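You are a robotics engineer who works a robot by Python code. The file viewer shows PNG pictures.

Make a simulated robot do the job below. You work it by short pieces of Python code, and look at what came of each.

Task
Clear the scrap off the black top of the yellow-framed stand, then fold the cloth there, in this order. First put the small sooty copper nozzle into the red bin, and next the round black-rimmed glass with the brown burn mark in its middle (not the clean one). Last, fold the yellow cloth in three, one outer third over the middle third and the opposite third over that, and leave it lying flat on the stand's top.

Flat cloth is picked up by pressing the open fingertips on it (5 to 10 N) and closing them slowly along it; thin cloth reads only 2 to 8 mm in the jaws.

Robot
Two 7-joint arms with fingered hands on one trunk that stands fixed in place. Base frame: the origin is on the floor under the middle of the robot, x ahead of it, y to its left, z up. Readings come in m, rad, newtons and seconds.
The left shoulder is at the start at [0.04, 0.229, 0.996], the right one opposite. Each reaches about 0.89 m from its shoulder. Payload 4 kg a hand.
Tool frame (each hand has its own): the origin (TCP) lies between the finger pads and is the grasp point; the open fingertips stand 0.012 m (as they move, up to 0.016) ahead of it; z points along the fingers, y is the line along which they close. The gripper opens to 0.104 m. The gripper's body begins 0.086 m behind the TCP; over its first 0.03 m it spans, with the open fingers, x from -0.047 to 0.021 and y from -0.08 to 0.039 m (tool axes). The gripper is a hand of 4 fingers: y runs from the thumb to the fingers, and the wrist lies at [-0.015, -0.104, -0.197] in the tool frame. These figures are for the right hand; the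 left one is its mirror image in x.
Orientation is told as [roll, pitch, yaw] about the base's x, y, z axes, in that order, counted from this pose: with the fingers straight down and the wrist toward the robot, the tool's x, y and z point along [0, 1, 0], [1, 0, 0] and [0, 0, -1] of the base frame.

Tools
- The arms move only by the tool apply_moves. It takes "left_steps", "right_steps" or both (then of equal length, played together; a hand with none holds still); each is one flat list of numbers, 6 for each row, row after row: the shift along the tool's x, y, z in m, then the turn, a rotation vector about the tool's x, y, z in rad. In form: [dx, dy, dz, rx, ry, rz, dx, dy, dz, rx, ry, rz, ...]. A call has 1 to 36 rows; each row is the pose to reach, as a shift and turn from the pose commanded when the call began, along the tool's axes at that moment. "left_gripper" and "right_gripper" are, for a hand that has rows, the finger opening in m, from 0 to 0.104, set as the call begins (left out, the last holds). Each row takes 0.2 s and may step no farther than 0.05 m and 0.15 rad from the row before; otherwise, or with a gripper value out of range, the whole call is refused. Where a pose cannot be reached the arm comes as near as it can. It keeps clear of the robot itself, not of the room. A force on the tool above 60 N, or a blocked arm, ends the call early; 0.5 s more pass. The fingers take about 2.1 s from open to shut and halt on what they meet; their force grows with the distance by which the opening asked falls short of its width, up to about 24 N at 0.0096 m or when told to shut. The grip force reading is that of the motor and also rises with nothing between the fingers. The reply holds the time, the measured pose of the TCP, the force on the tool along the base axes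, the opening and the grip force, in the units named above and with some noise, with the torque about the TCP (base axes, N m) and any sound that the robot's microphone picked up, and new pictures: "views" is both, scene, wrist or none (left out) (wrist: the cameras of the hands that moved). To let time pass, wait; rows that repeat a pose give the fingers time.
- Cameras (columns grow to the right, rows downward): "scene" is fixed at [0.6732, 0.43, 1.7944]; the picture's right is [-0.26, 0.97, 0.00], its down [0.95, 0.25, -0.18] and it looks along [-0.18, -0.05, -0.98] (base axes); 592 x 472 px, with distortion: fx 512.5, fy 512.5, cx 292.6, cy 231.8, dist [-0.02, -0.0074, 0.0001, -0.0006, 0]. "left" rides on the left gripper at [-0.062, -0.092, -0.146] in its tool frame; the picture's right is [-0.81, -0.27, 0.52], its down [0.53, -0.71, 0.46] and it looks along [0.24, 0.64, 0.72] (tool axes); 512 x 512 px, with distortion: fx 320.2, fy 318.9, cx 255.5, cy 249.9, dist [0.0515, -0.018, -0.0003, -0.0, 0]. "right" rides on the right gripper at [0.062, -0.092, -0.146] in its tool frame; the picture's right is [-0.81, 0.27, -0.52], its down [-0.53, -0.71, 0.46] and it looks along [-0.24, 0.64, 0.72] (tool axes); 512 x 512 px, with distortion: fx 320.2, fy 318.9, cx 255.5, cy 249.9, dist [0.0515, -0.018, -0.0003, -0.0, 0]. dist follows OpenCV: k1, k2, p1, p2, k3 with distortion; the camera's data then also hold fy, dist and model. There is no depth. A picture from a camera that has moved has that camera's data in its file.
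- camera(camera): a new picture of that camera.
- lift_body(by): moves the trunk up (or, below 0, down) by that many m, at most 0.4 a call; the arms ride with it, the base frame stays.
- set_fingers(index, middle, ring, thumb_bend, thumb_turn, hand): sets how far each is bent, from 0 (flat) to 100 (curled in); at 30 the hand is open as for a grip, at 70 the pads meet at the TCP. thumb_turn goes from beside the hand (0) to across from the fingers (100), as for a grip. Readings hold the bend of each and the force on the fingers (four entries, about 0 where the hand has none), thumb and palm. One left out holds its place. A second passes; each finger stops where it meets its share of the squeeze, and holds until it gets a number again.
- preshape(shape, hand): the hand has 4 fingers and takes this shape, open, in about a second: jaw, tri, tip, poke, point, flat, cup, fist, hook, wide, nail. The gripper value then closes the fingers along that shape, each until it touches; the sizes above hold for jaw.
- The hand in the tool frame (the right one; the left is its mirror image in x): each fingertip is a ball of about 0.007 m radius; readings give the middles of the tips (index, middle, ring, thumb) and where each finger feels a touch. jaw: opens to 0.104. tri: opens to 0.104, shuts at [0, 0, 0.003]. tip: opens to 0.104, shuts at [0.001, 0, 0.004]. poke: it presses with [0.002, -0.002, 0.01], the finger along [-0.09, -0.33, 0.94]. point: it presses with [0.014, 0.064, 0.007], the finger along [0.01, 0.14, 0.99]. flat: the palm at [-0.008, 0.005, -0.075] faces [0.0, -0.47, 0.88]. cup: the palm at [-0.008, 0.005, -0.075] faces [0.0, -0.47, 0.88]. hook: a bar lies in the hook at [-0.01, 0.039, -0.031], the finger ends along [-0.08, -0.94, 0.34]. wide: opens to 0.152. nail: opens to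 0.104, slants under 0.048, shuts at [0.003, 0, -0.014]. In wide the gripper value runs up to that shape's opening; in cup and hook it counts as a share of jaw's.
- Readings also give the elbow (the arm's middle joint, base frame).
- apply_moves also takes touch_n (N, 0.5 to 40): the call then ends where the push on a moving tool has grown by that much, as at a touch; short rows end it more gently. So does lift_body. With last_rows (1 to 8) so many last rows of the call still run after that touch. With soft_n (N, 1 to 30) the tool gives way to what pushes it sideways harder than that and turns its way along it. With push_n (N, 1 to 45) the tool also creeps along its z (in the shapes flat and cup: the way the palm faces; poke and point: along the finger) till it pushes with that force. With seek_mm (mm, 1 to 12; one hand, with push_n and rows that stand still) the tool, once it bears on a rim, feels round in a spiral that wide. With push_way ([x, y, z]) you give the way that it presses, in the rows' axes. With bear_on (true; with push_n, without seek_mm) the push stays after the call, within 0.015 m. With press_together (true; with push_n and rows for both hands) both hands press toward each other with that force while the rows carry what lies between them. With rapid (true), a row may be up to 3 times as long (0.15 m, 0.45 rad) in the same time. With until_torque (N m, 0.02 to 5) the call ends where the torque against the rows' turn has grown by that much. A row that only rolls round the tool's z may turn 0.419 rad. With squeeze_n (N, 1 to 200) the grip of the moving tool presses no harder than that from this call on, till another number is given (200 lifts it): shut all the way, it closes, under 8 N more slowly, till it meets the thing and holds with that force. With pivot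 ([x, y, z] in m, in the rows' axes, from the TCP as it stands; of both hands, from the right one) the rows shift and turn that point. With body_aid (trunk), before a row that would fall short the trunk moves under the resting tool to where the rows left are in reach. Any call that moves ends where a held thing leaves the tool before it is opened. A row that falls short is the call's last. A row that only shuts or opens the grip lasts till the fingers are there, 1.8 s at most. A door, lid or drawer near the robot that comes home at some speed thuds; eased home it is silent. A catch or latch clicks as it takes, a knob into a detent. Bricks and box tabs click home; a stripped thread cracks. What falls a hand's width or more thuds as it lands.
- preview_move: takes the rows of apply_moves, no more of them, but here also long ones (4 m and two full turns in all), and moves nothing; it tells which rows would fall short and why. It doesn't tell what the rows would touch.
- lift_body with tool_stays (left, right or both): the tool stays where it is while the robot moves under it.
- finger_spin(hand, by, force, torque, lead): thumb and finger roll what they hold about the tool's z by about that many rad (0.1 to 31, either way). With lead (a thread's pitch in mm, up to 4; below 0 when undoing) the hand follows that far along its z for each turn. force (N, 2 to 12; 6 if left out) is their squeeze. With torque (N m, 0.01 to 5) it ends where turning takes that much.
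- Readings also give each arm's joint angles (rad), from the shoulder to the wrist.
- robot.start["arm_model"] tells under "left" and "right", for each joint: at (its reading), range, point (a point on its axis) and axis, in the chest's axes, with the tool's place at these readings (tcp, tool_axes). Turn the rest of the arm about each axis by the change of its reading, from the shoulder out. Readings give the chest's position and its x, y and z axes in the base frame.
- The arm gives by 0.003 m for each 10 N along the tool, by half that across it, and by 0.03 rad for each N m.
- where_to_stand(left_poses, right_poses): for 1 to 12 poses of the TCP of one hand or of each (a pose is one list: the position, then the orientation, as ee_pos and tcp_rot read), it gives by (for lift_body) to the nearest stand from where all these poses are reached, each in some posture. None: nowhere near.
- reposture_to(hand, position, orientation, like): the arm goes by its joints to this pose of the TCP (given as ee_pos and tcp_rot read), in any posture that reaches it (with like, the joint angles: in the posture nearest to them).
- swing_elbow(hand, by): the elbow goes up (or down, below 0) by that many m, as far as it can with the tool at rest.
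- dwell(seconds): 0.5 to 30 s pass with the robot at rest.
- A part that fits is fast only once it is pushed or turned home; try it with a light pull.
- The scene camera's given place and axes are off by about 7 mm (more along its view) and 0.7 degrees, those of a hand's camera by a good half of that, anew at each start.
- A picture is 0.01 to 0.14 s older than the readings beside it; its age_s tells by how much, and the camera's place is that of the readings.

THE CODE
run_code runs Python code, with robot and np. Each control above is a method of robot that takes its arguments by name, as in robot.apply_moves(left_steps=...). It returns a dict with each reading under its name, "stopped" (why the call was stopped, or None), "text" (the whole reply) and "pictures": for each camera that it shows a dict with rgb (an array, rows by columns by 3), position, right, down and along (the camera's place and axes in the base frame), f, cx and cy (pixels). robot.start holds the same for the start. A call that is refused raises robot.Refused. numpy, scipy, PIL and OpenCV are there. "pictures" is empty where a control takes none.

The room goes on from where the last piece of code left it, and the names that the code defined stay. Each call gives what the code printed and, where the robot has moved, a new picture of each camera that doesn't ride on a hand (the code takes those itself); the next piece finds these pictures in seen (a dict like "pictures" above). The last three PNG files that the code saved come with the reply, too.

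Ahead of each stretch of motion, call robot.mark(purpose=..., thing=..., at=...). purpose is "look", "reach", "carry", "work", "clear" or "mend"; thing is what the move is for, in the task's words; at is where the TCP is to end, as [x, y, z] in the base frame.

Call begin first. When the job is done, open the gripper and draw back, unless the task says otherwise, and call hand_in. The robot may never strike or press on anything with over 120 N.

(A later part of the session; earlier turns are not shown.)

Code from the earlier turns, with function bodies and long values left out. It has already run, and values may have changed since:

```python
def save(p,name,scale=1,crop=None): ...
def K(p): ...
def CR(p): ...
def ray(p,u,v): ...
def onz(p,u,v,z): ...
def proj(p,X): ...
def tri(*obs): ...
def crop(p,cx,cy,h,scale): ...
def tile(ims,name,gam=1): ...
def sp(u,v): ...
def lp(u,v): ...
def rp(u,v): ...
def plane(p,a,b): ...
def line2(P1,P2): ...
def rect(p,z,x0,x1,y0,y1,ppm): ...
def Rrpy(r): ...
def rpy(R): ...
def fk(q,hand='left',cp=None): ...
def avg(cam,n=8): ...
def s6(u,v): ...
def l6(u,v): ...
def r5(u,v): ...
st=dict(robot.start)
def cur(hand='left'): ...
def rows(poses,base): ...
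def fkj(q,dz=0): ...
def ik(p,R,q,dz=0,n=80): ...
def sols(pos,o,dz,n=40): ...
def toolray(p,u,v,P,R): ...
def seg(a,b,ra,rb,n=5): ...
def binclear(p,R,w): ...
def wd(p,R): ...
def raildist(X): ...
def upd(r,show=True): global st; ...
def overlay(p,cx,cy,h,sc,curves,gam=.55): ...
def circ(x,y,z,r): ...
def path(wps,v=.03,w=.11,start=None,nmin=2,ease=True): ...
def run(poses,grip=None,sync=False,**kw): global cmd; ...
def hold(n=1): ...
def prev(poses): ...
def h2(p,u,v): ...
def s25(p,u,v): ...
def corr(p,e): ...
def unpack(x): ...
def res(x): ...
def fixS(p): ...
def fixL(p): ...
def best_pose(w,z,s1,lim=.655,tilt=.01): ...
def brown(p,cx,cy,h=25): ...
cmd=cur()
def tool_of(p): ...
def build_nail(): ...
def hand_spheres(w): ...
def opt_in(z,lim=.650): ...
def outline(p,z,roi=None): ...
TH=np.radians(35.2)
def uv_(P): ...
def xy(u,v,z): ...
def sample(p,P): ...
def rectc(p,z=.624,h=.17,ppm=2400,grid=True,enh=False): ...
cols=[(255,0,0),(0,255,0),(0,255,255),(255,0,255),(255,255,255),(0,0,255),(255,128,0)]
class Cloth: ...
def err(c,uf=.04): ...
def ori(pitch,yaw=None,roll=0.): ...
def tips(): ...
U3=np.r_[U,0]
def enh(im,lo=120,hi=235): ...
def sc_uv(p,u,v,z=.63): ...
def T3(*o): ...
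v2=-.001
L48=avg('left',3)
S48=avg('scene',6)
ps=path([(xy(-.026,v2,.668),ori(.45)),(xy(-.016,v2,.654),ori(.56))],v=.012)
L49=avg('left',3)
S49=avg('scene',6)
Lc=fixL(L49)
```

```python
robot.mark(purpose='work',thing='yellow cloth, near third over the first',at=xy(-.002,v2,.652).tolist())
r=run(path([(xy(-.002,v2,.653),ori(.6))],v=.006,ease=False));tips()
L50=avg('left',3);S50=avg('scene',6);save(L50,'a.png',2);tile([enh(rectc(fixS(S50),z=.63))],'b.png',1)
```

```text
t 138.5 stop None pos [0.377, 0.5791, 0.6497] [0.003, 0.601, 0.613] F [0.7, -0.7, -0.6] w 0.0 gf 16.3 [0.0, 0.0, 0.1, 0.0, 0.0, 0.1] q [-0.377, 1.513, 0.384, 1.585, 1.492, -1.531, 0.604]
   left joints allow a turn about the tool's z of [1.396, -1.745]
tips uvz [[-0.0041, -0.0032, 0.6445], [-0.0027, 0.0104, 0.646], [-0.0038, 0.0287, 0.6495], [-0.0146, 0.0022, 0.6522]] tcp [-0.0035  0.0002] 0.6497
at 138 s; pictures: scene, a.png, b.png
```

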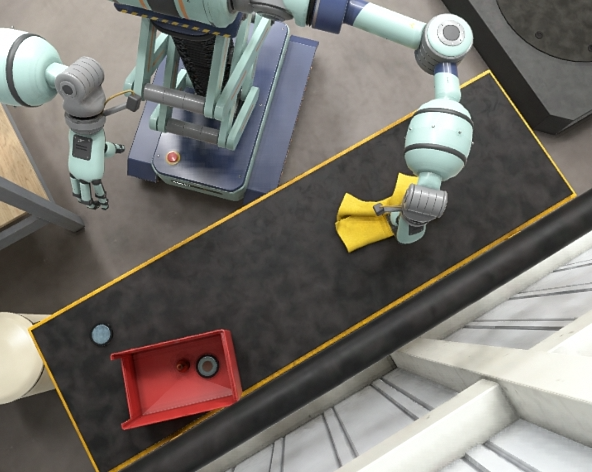

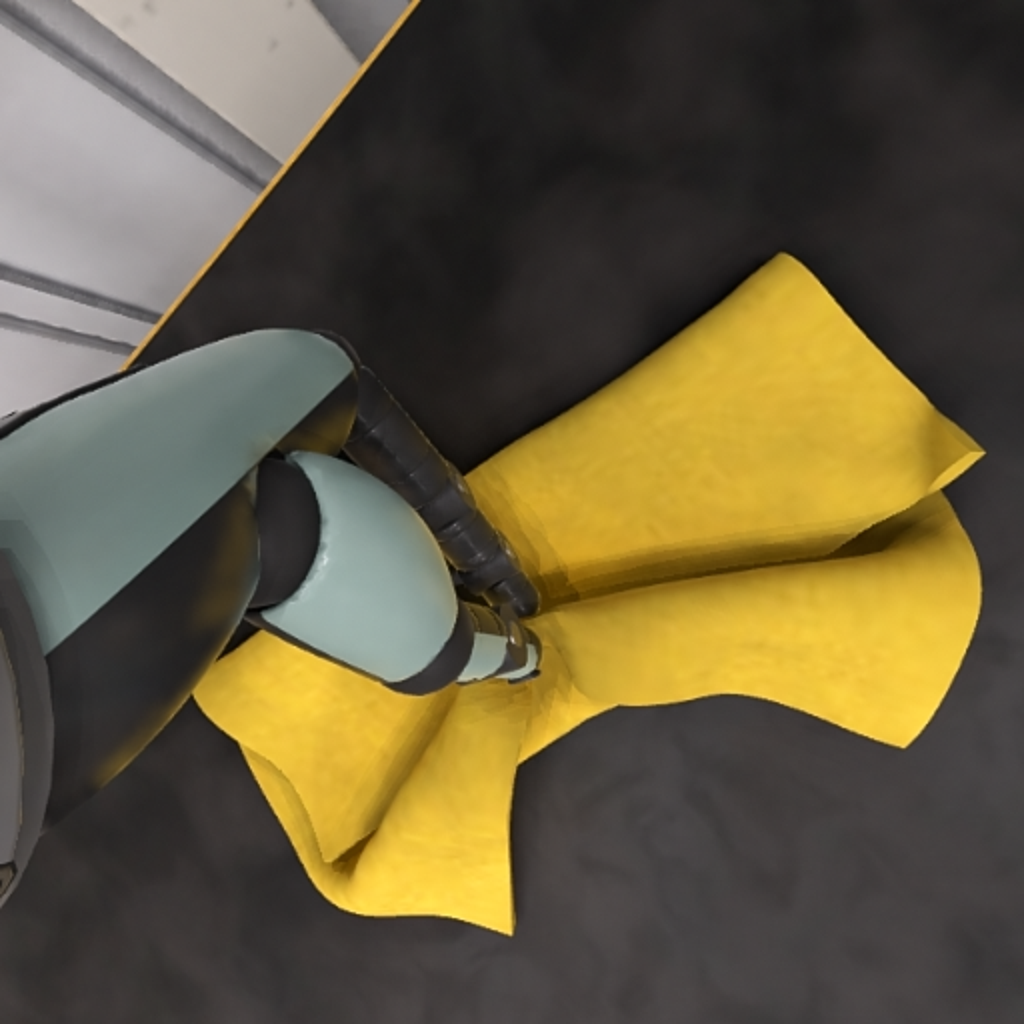

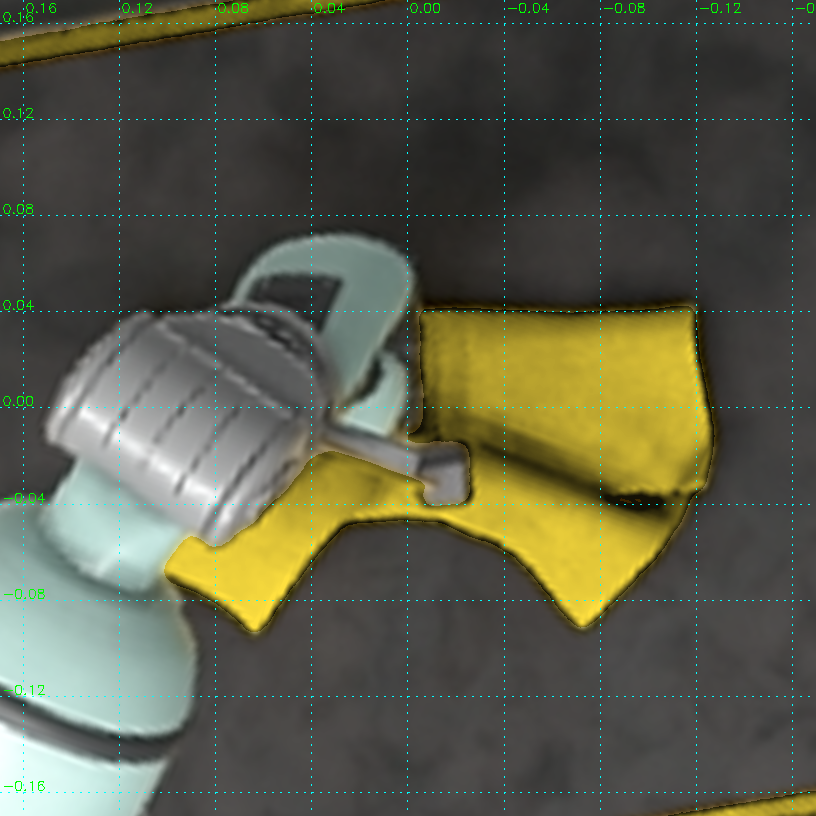

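```python
robot.mark(purpose='clear',thing='yellow cloth, near edge',at=xy(.04,v2,.68).tolist())
seq=[(-.002,.657,.52),(-.002,.660,.39),(.003,.660,.25),(.012,.658,.11),(.024,.656,0),(.037,.656,-.06),(.046,.665,-.08),(.045,.682,-.08)]
ps=[(xy(u,v2,z),Rrpy(ori(p))) for u,z,p in seq]
ps2=path([(xy(.015,-.02,.70),ori(-.08)),(xy(-.05,-.06,.70),ori(-.08)),(xy(-.078,-.073,.688),ori(-.08))],v=.026,start=ps[-1])
prev(ps+ps2)
r=run(ps+ps2,grip=.033,squeeze_n=200);tips();print(st['left_elbow'])
L51=avg('left',4);S51=avg('scene',8);save(L51,'a.png',2);tile([enh(rectc(fixS(S51),z=.63))],'b.png',1)
```

```text
every row is in reach

t 142.5 stop None pos [0.3577, 0.4767, 0.6836] [-0.005, -0.08, 0.614] F [-0.1, -0.5, -0.5] w 0.0325 gf 0.0 [0.0, 0.0, 0.0, 0.0, 0.0, 0.1] q [-0.503, 0.99, 0.752, 2.47, 0.719, -1.648, 0.927]
   left joints allow a turn about the tool's z of [4.189, -0.698]
tips uvz [[-0.0548, -0.0775, 0.6817], [-0.0543, -0.0609, 0.6815], [-0.0539, -0.0453, 0.6858], [-0.1029, -0.0725, 0.6788]] tcp [-0.0783 -0.0724] 0.6836
[-0.0237, 0.527, 0.7347]
at 143 s; pictures: scene, a.png, b.png
```

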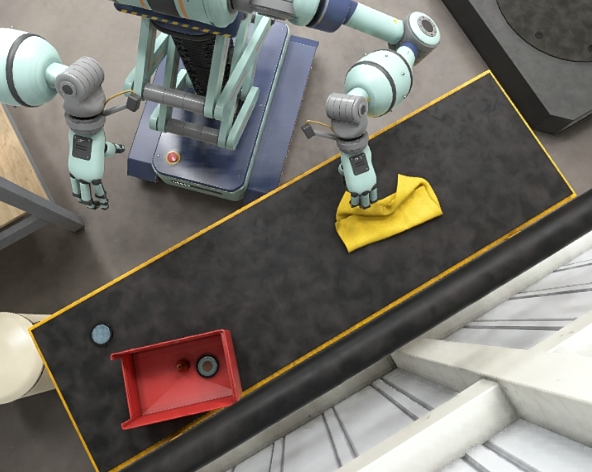

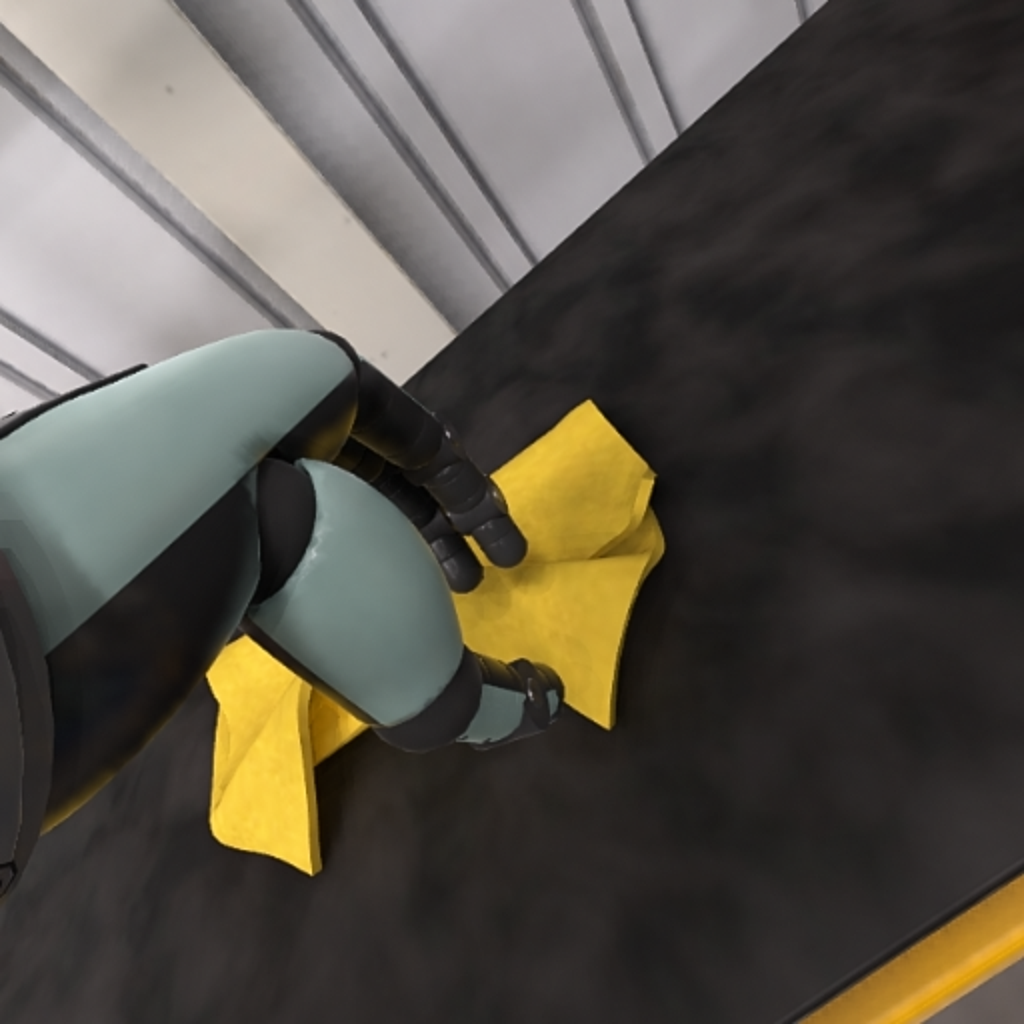

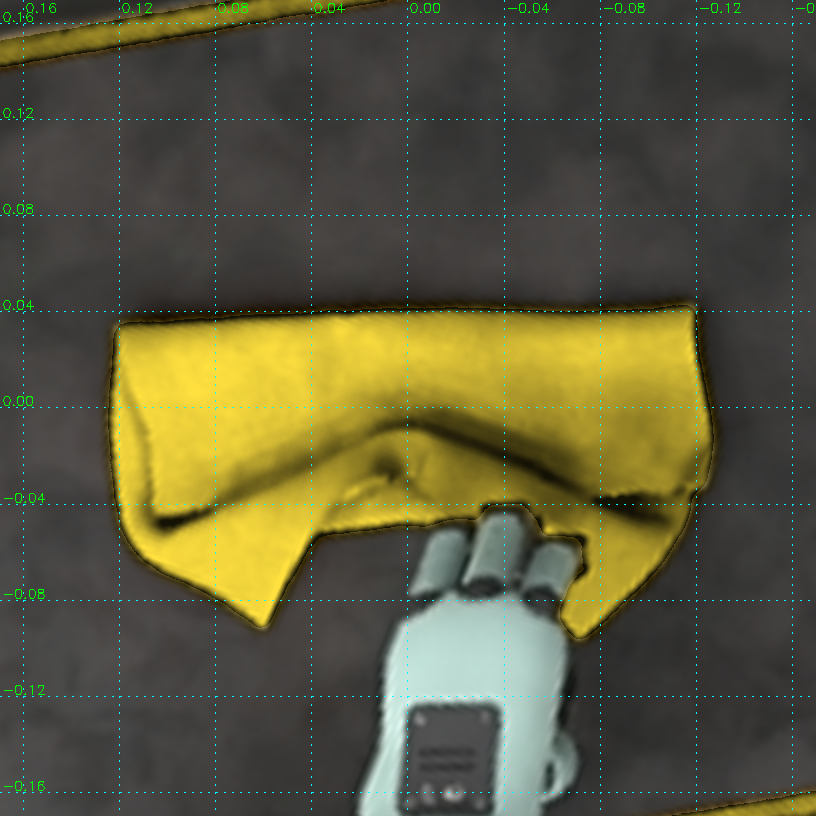

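```python
Lc=fixL(L51);Sc=fixS(S51)
print('R',T3((Lc,612/2-.5,727/2-.5),(Sc,*sc_uv(Sc,-.097,-.0718))))
print('L',T3((Lc,315/2-.5,871/2-.5),(Sc,*sc_uv(Sc,-.093,.060))))
cv=[]
for (u,v),col in zip([(612,725),(615,680),(628,620),(645,560),(662,540),(565,703),(305,700)],cols):
    X=np.array([onz(Lc,u/2-.5,v/2-.5,z) for z in (.624,.632,.640,.648,.656)]);cv.append((X,col))
    for x in X: cv.append((circ(x[0],x[1],x[2],.0004),col))
tile([overlay(Sc,370,205,42,12,cv,1)],'a.png');tile([enh(crop(L51,220,330,130,4))],'b.png')
```

```text
R (array([-0.0971, -0.0722,  0.6289]), array([0.0006, 0.0006]))
L (array([-0.0923,  0.0594,  0.6275]), array([0.0018, 0.0018]))
at 143 s; pictures: a.png, b.png
```

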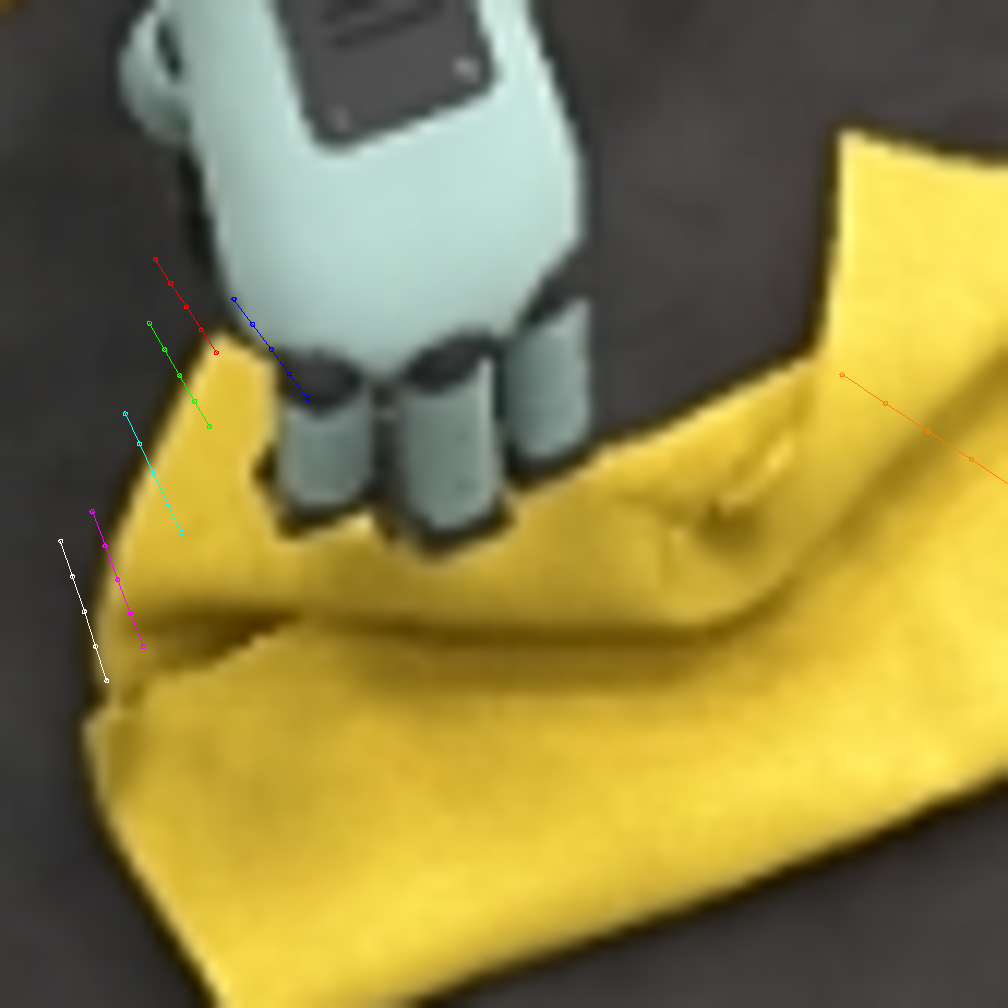

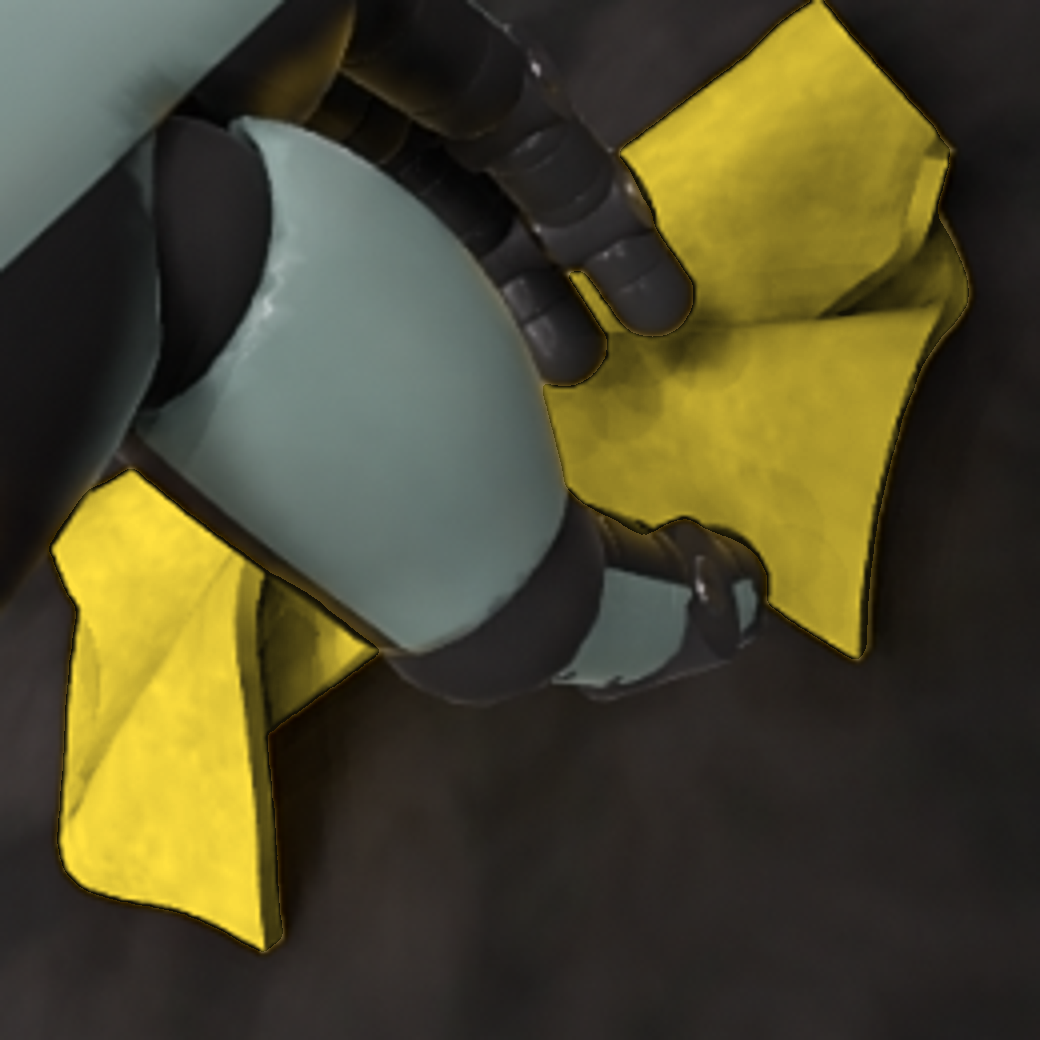

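```python
oR=ori(-.05);pR=xy(-.0835,-.0722,.634)
robot.mark(purpose='reach',thing='yellow cloth, trailing right corner of the near third',at=pR.tolist())
prev([(pR,Rrpy(oR)),(xy(-.066,-.072,.634),Rrpy(oR)),(xy(-.035,-.087,.68),Rrpy(ori(.25,TH-.3))),(xy(.006,-.104,.655),Rrpy(ori(.5,TH-.65)))])
r=run(path([(pR+[0,0,.028],oR)],v=.012,ease=False))
r=run([(pR+[0,0,z],Rrpy(oR)) for z in (.023,.018,.013,.008,.004,.001,-.002,-.005,-.008)],touch_n=4);tips();print(st['left_elbow'])
L52=avg('left',3);tile([crop(L52,260,310,100,5)],'a.png',1.)
```

```text
every row is in reach

t 143.4 stop None pos [0.3525, 0.4744, 0.6583] [0.0, -0.049, 0.616] F [-0.1, 0.9, 0.4] w 0.0325 gf 0.0 [0.0, 0.0, 0.1, 0.0, 0.0, 0.0] q [-0.548, 0.972, 0.716, 2.459, 0.686, -1.607, 0.935]
   left joints allow a turn about the tool's z of [4.189, -0.873]
t 145.4 stop stopped in row 8 (left hand): the force on the tool changed by as much as was asked; the commanded pose now lies on the row's line, as far along as the tool got pos [0.3524, 0.4758, 0.6347] [0.0, -0.05, 0.613] F [-0.2, -0.5, 1.5] w 0.0328 gf 0.0 [0.1, 0.0, 0.1, 0.0, 0.1, 0.0] q [-0.576, 0.932, 0.665, 2.443, 0.616, -1.543, 0.929]
   left joints allow a turn about the tool's z of [4.189, -0.873]
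   stopped in row 8 (left hand) the force on the tool changed by as much as was asked; the commanded pose now lies on the row's line, as far along as the tool got
tips uvz [[-0.0597, -0.0752, 0.6321], [-0.0599, -0.0586, 0.6322], [-0.0587, -0.043, 0.6363], [-0.1079, -0.0701, 0.6307]] tcp [-0.0832 -0.0701] 0.6347
[-0.0433, 0.5178, 0.7211]
at 146 s; pictures: scene, a.png
```

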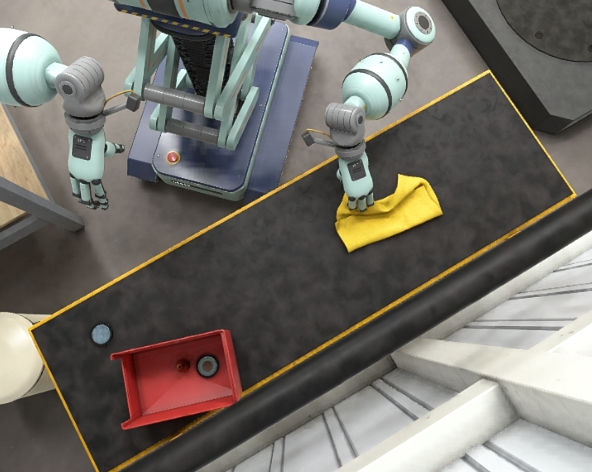

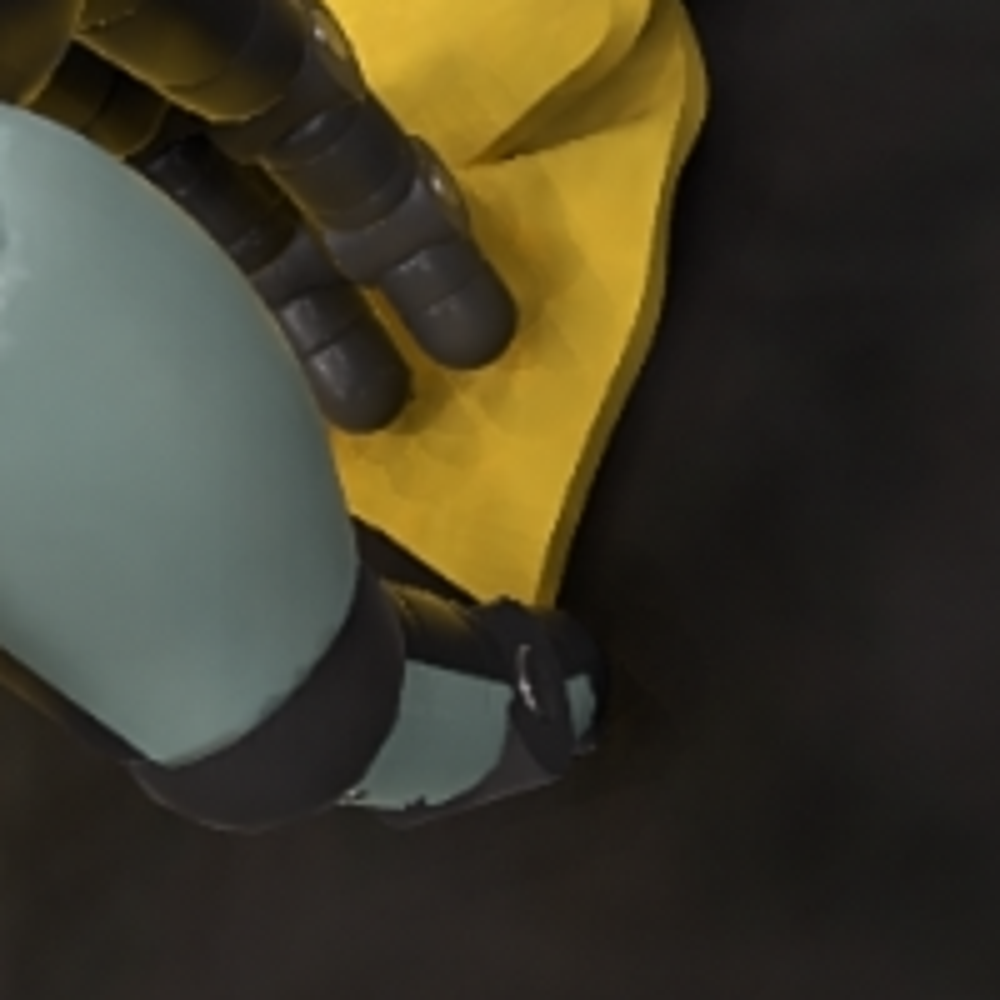

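```python
c0=cmd[0].copy();Rg=Rrpy(ori(-.07))
r=run([(c0,Rg)]*3,push_n=5.5,sync=True);tips()
c0,Rg=cmd
r=run([(c0+U3*min(.017,.0025*k),Rg) for k in range(1,11)],grip=0,squeeze_n=16,push_n=5.5,sync=True);tips()
L53=avg('left',3);S53=avg('scene',4);tile([crop(L53,260,310,70,7)],'a.png',1.1);save(L53,'b.png',2)
```

```text
t 146.3 stop None pos [0.3513, 0.4733, 0.6334] [-0.005, -0.068, 0.615] F [-0.7, 0.5, 6.9] w 0.0332 gf 0.1 [0.0, 0.0, 0.0, 0.0, 5.6, 0.0] q [-0.583, 0.92, 0.663, 2.45, 0.593, -1.529, 0.93]
   left_mean force [-0.86, -0.16, 5.63]
   left_touch [None, None, None, [-0.0034, -0.0274, 0.0117]]
   right_mean force [0.28, -0.15, -0.06]
   left joints allow a turn about the tool's z of [4.189, -0.873]
tips uvz [[-0.0606, -0.0776, 0.6313], [-0.0622, -0.06, 0.6312], [-0.0611, -0.0443, 0.6353], [-0.1101, -0.0702, 0.629]] tcp [-0.0855 -0.0715] 0.6334
t 148.6 stop None pos [0.3656, 0.4844, 0.6343] [-0.002, -0.072, 0.616] F [-1.3, 2.4, 4.8] w 0.0 gf 16.3 [0.1, 0.0, 0.1, 0.0, 0.0, 0.1] q [-0.55, 0.949, 0.641, 2.398, 0.6, -1.511, 0.923]
   left_mean force [0.13, 1.07, 6.04]
   right_mean force [0.39, -0.28, -0.03]
   left joints allow a turn about the tool's z of [4.014, -0.873]
tips uvz [[-0.0692, -0.0772, 0.6324], [-0.0656, -0.06, 0.6296], [-0.0685, -0.0433, 0.6342], [-0.072, -0.0727, 0.6306]] tcp [-0.0675 -0.0706] 0.6343
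at 149 s; pictures: scene, a.png, b.png
```

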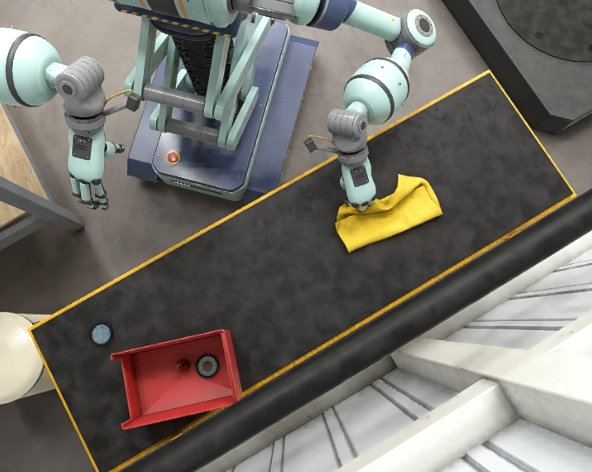

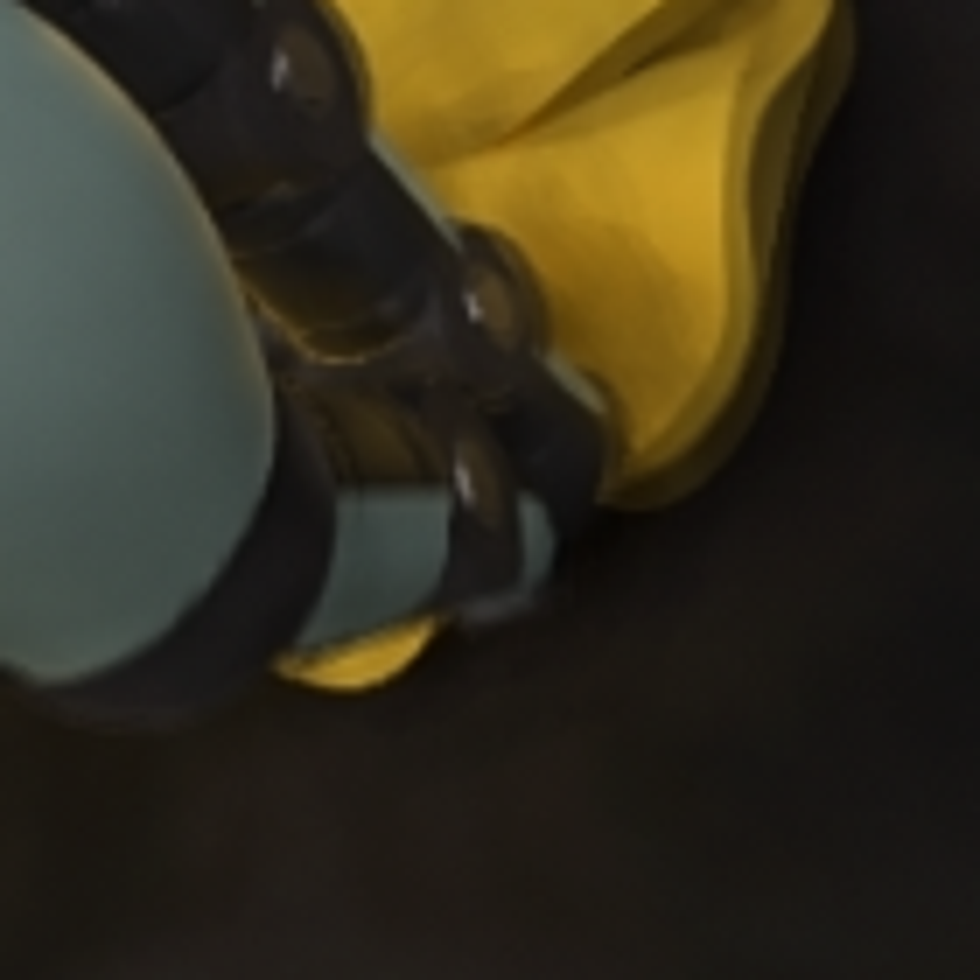

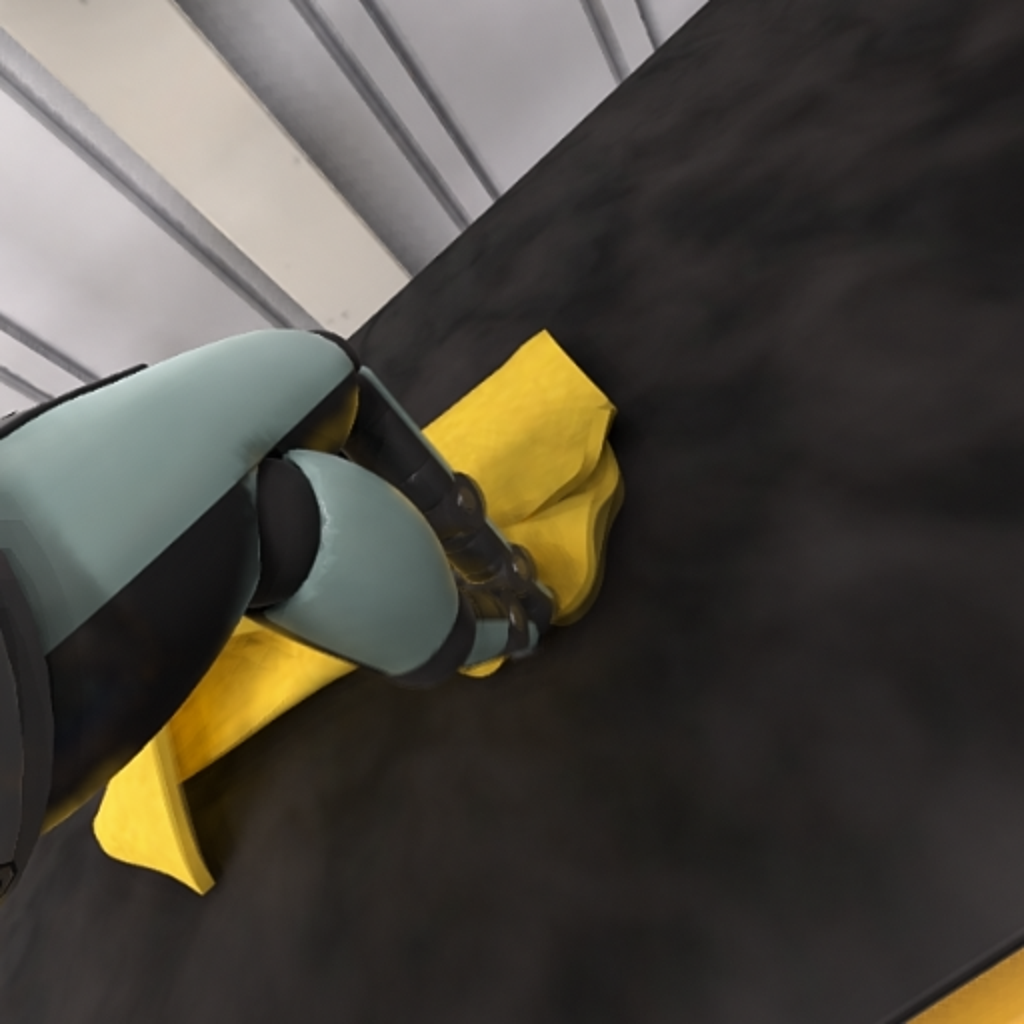

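```python
L53=avg('left',3)
robot.mark(purpose='work',thing='yellow cloth, right corner of the near third',at=xy(.006,-.104,.655).tolist())
ps=path([(xy(-.067,-.073,.656),ori(0,TH-.05)),(xy(-.055,-.079,.673),ori(.12,TH-.18)),(xy(-.036,-.087,.680),ori(.25,TH-.33))],v=.012)
r=run(ps);tips()
L54=avg('left',3);S54=avg('scene',6);tile([crop(L53,260,310,70,6),crop(L54,260,310,70,6)],'a.png',.9);save(L54,'b.png',2);tile([enh(rectc(fixS(S54),z=.63))],'c.png',1)
```

```text
t 151.2 stop None pos [0.401, 0.4904, 0.6785] [-0.005, 0.251, 0.284] F [0.4, -0.3, -0.1] w 0.0 gf 15.9 [0.0, 0.0, 0.0, 0.2, 0.0, 0.1] q [-0.333, 1.295, 0.553, 2.058, 1.199, -1.532, 0.602]
   left joints allow a turn about the tool's z of [3.316, -2.967]
tips uvz [[-0.042, -0.0934, 0.6773], [-0.0314, -0.0762, 0.6734], [-0.0265, -0.0602, 0.6788], [-0.0398, -0.0856, 0.6769]] tcp [-0.0351 -0.0861] 0.6785
at 151 s; pictures: scene, a.png, b.png, c.png
```

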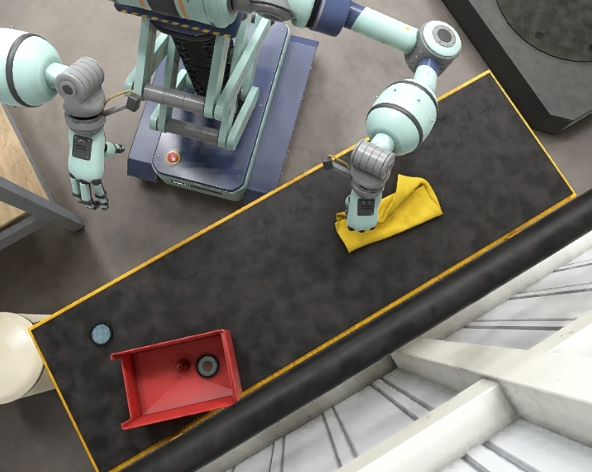

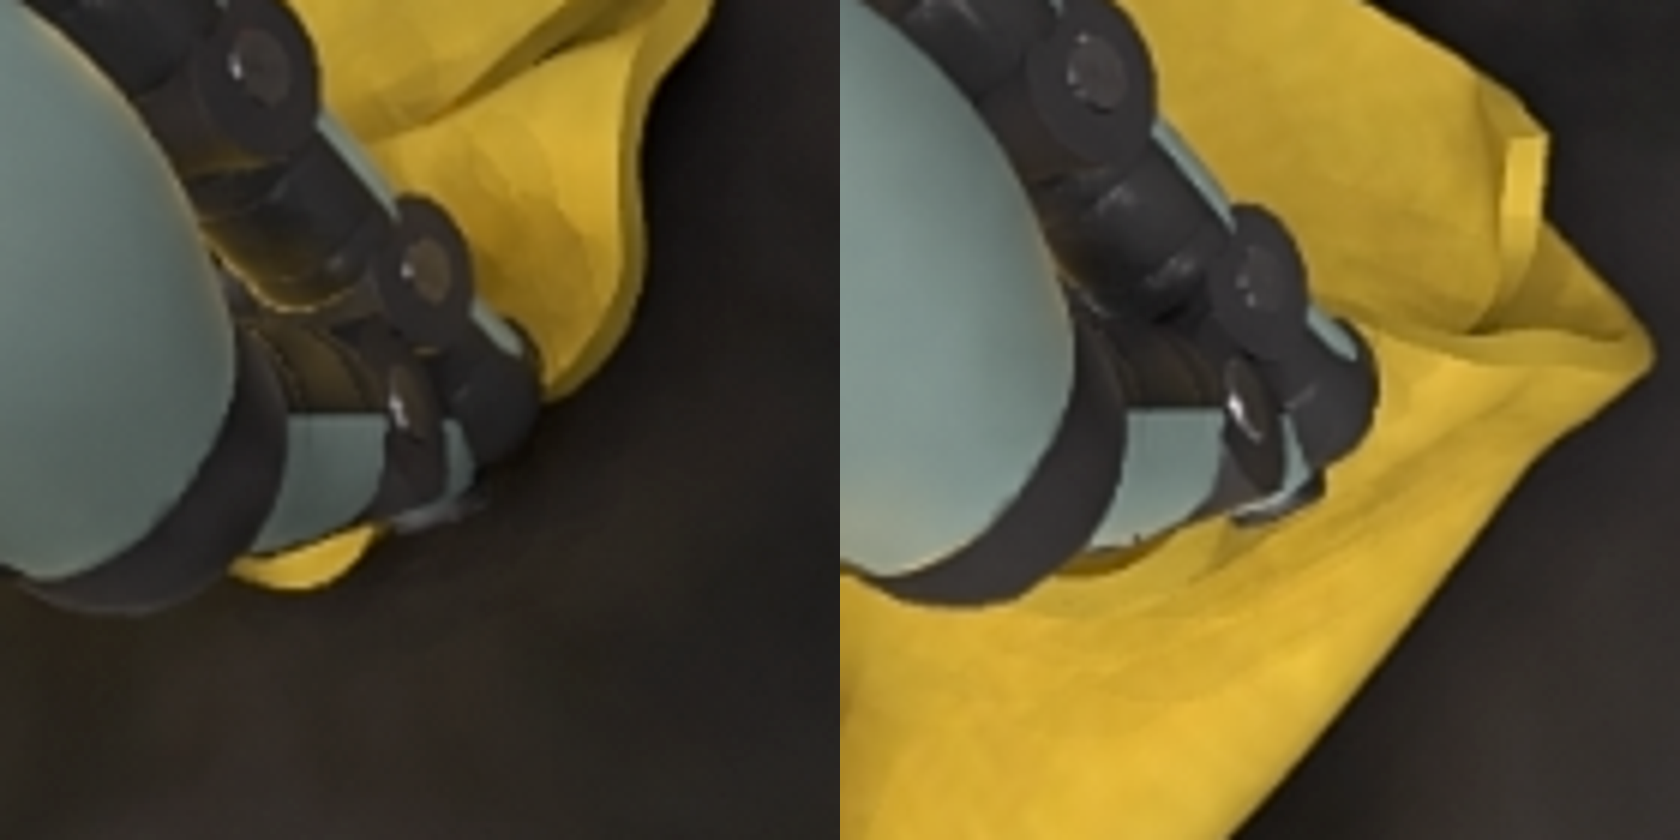

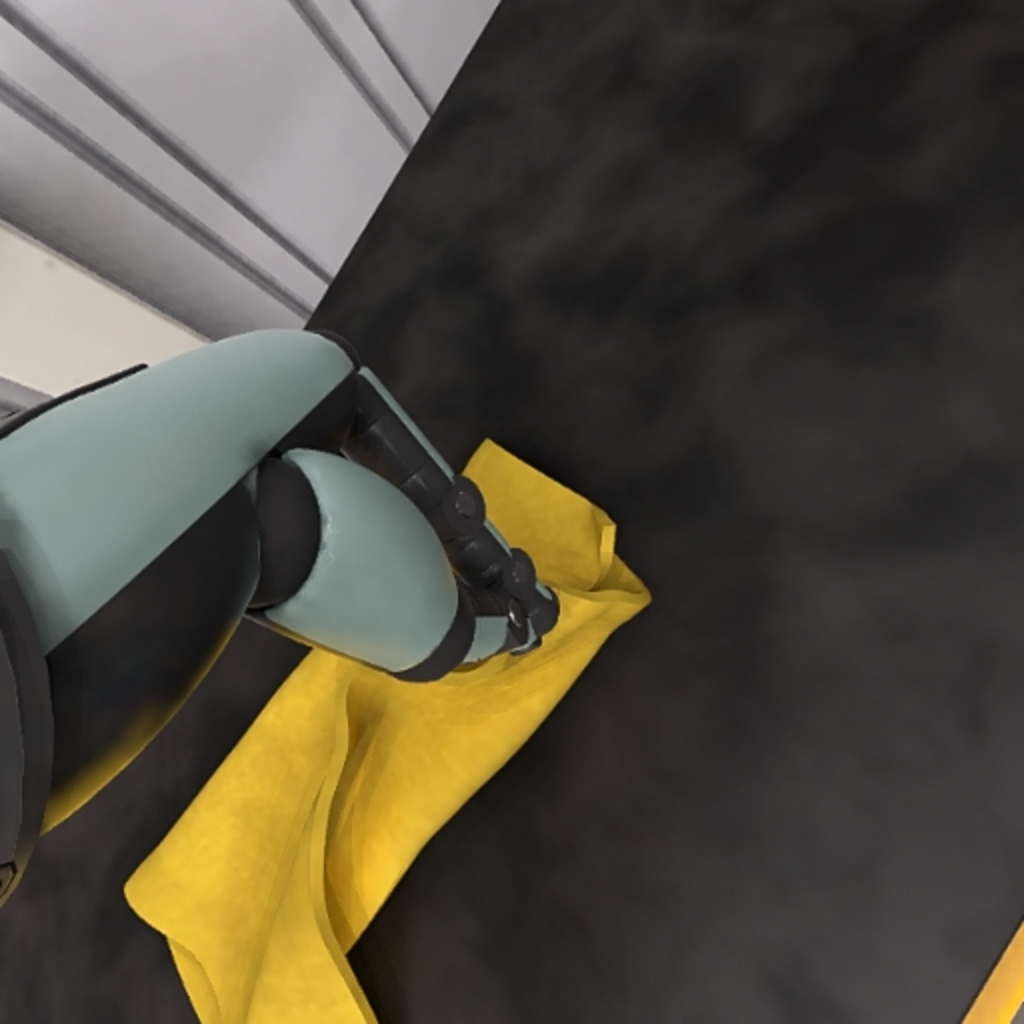

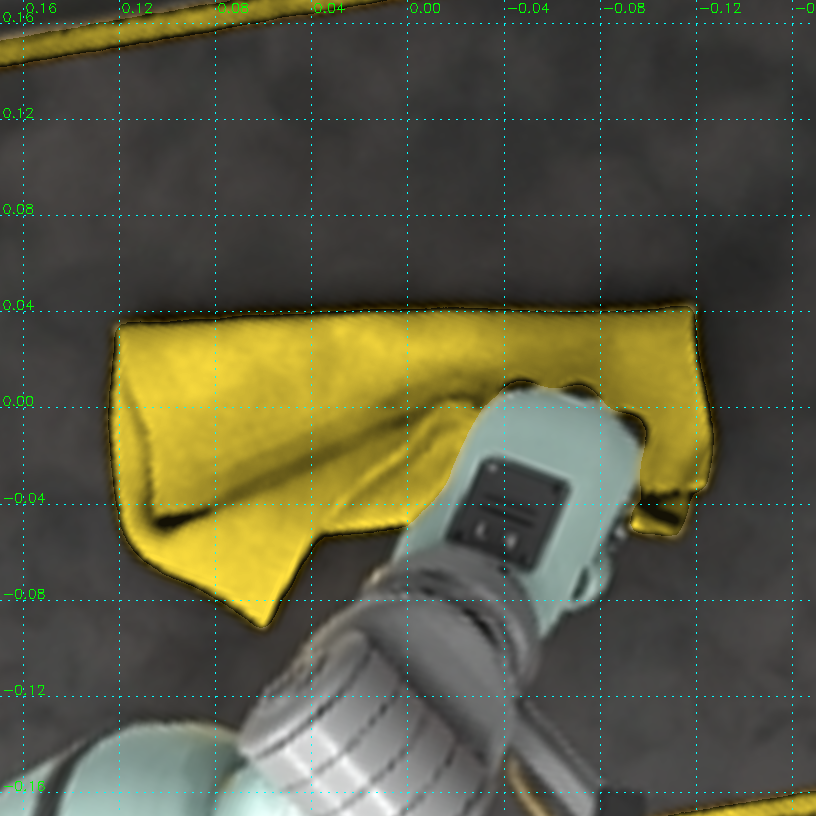

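```python
ps=path([(xy(-.012,-.096,.672),ori(.4,TH-.48)),(xy(.005,-.103,.656),ori(.52,TH-.6))],v=.012)
r=run(ps);tips()
L55=avg('left',3);S55=avg('scene',6);save(L55,'b.png',2);tile([enh(rectc(fixS(S55),z=.63))],'c.png',1)
```

```text
t 152.9 stop None pos [0.4444, 0.4984, 0.6527] [-0.005, 0.521, 0.007] F [-0.2, -0.2, 1.3] w 0.0 gf 16.1 [0.0, 0.1, 0.0, 0.0, 0.0, 0.0] q [-0.632, 1.922, 0.344, 1.66, 1.808, -1.105, 0.232]
   left joints allow a turn about the tool's z of [1.222, -2.094]
tips uvz [[-0.0038, -0.1096, 0.6526], [0.0101, -0.0953, 0.6477], [0.0204, -0.082, 0.653], [0.0006, -0.103, 0.6518]] tcp [ 0.005  -0.1046] 0.6527
at 153 s; pictures: scene, b.png, c.png
```

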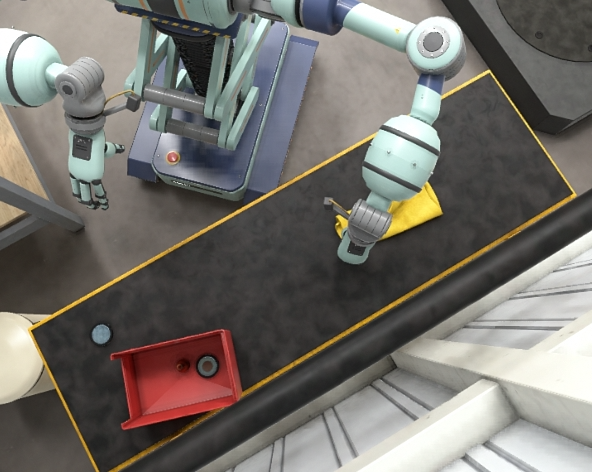

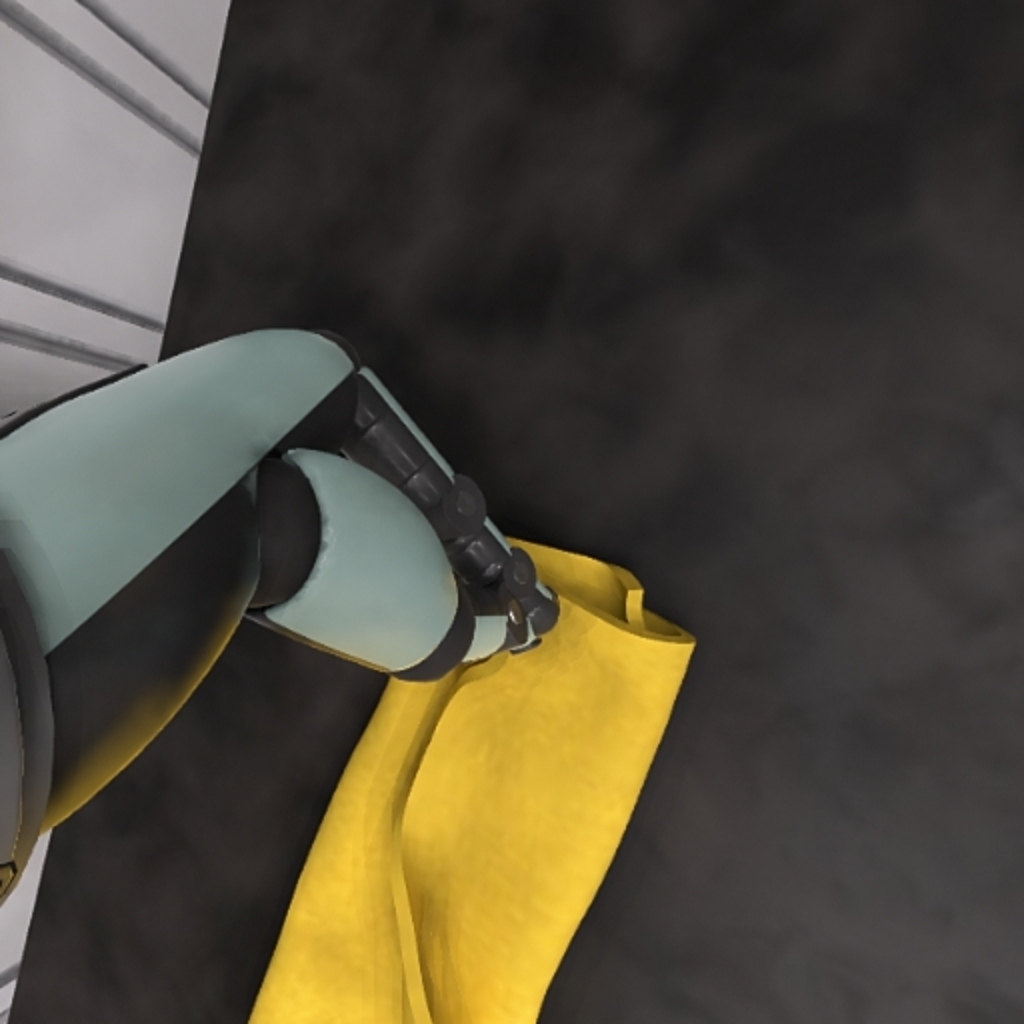

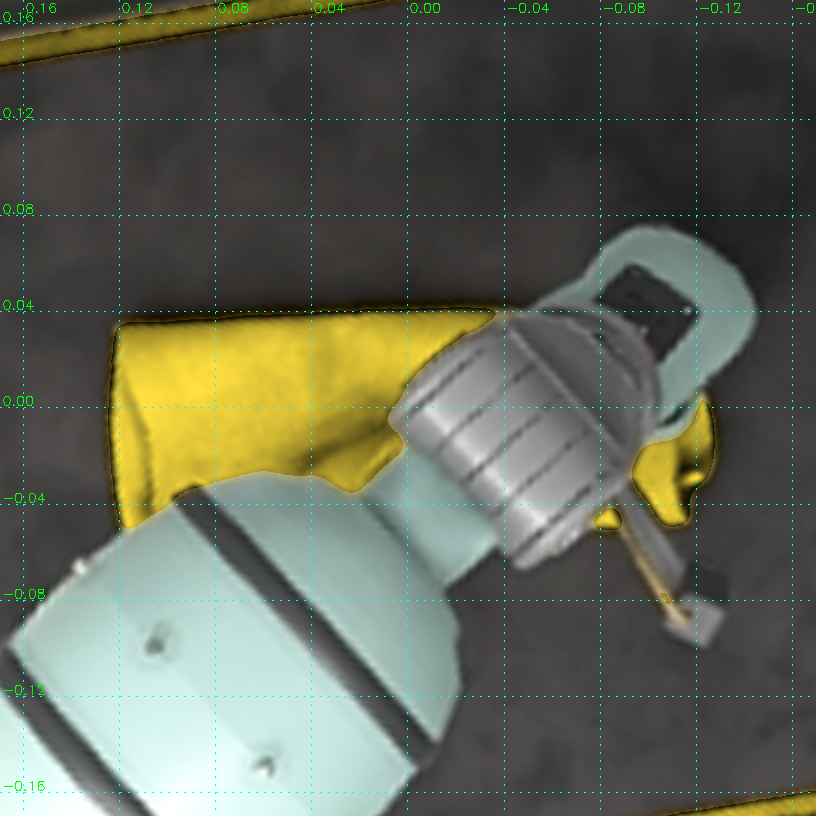

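```python
Lc=fixL(L55)
for n,(u,v) in dict(foldR=(695,640),fold2=(640,800),fold3=(560,965),edge=(402,830),curl=(640,590)).items():
    print(n,[np.r_[uv_(onz(Lc,u/2-.5,v/2-.5,z)),z].round(3).tolist() for z in (.632,.64,.648)])
y3=TH-.6;dd=np.array([np.cos(-.6),np.sin(-.6)]);e0=np.array([.013,-.108])
robot.mark(purpose='work',thing='yellow cloth, right corner of the near third',at=xy(*e0,.654).tolist())
r=run(path([(xy(*e0,.654),ori(.55,y3))],v=.005,ease=False));tips()
L56=avg('left',3);save(L56,'a.png',2)
```

```text
foldR [[-0.045, -0.117, 0.632], [-0.045, -0.118, 0.64], [-0.045, -0.12, 0.648]]
fold2 [[-0.049, -0.067, 0.632], [-0.049, -0.07, 0.64], [-0.049, -0.073, 0.648]]
fold3 [[-0.048, -0.01, 0.632], [-0.047, -0.015, 0.64], [-0.047, -0.021, 0.648]]
edge [[0.014, -0.017, 0.632], [0.012, -0.022, 0.64], [0.01, -0.028, 0.648]]
curl [[-0.025, -0.124, 0.632], [-0.026, -0.125, 0.64], [-0.026, -0.126, 0.648]]
t 154.3 stop None pos [0.4527, 0.5024, 0.6501] [-0.004, 0.553, 0.004] F [0.9, 0.3, -0.2] w 0.0 gf 16.4 [0.1, 0.1, 0.0, 0.0, 0.0, 0.0] q [-0.709, 1.976, 0.375, 1.592, 1.871, -1.103, 0.19]
   left joints allow a turn about the tool's z of [1.047, -1.92]
tips uvz [[0.0053, -0.1111, 0.6502], [0.0191, -0.0967, 0.6452], [0.0295, -0.0836, 0.6505], [0.0096, -0.1045, 0.6493]] tcp [ 0.0141 -0.1061] 0.6501
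at 154 s; pictures: scene, a.png
```

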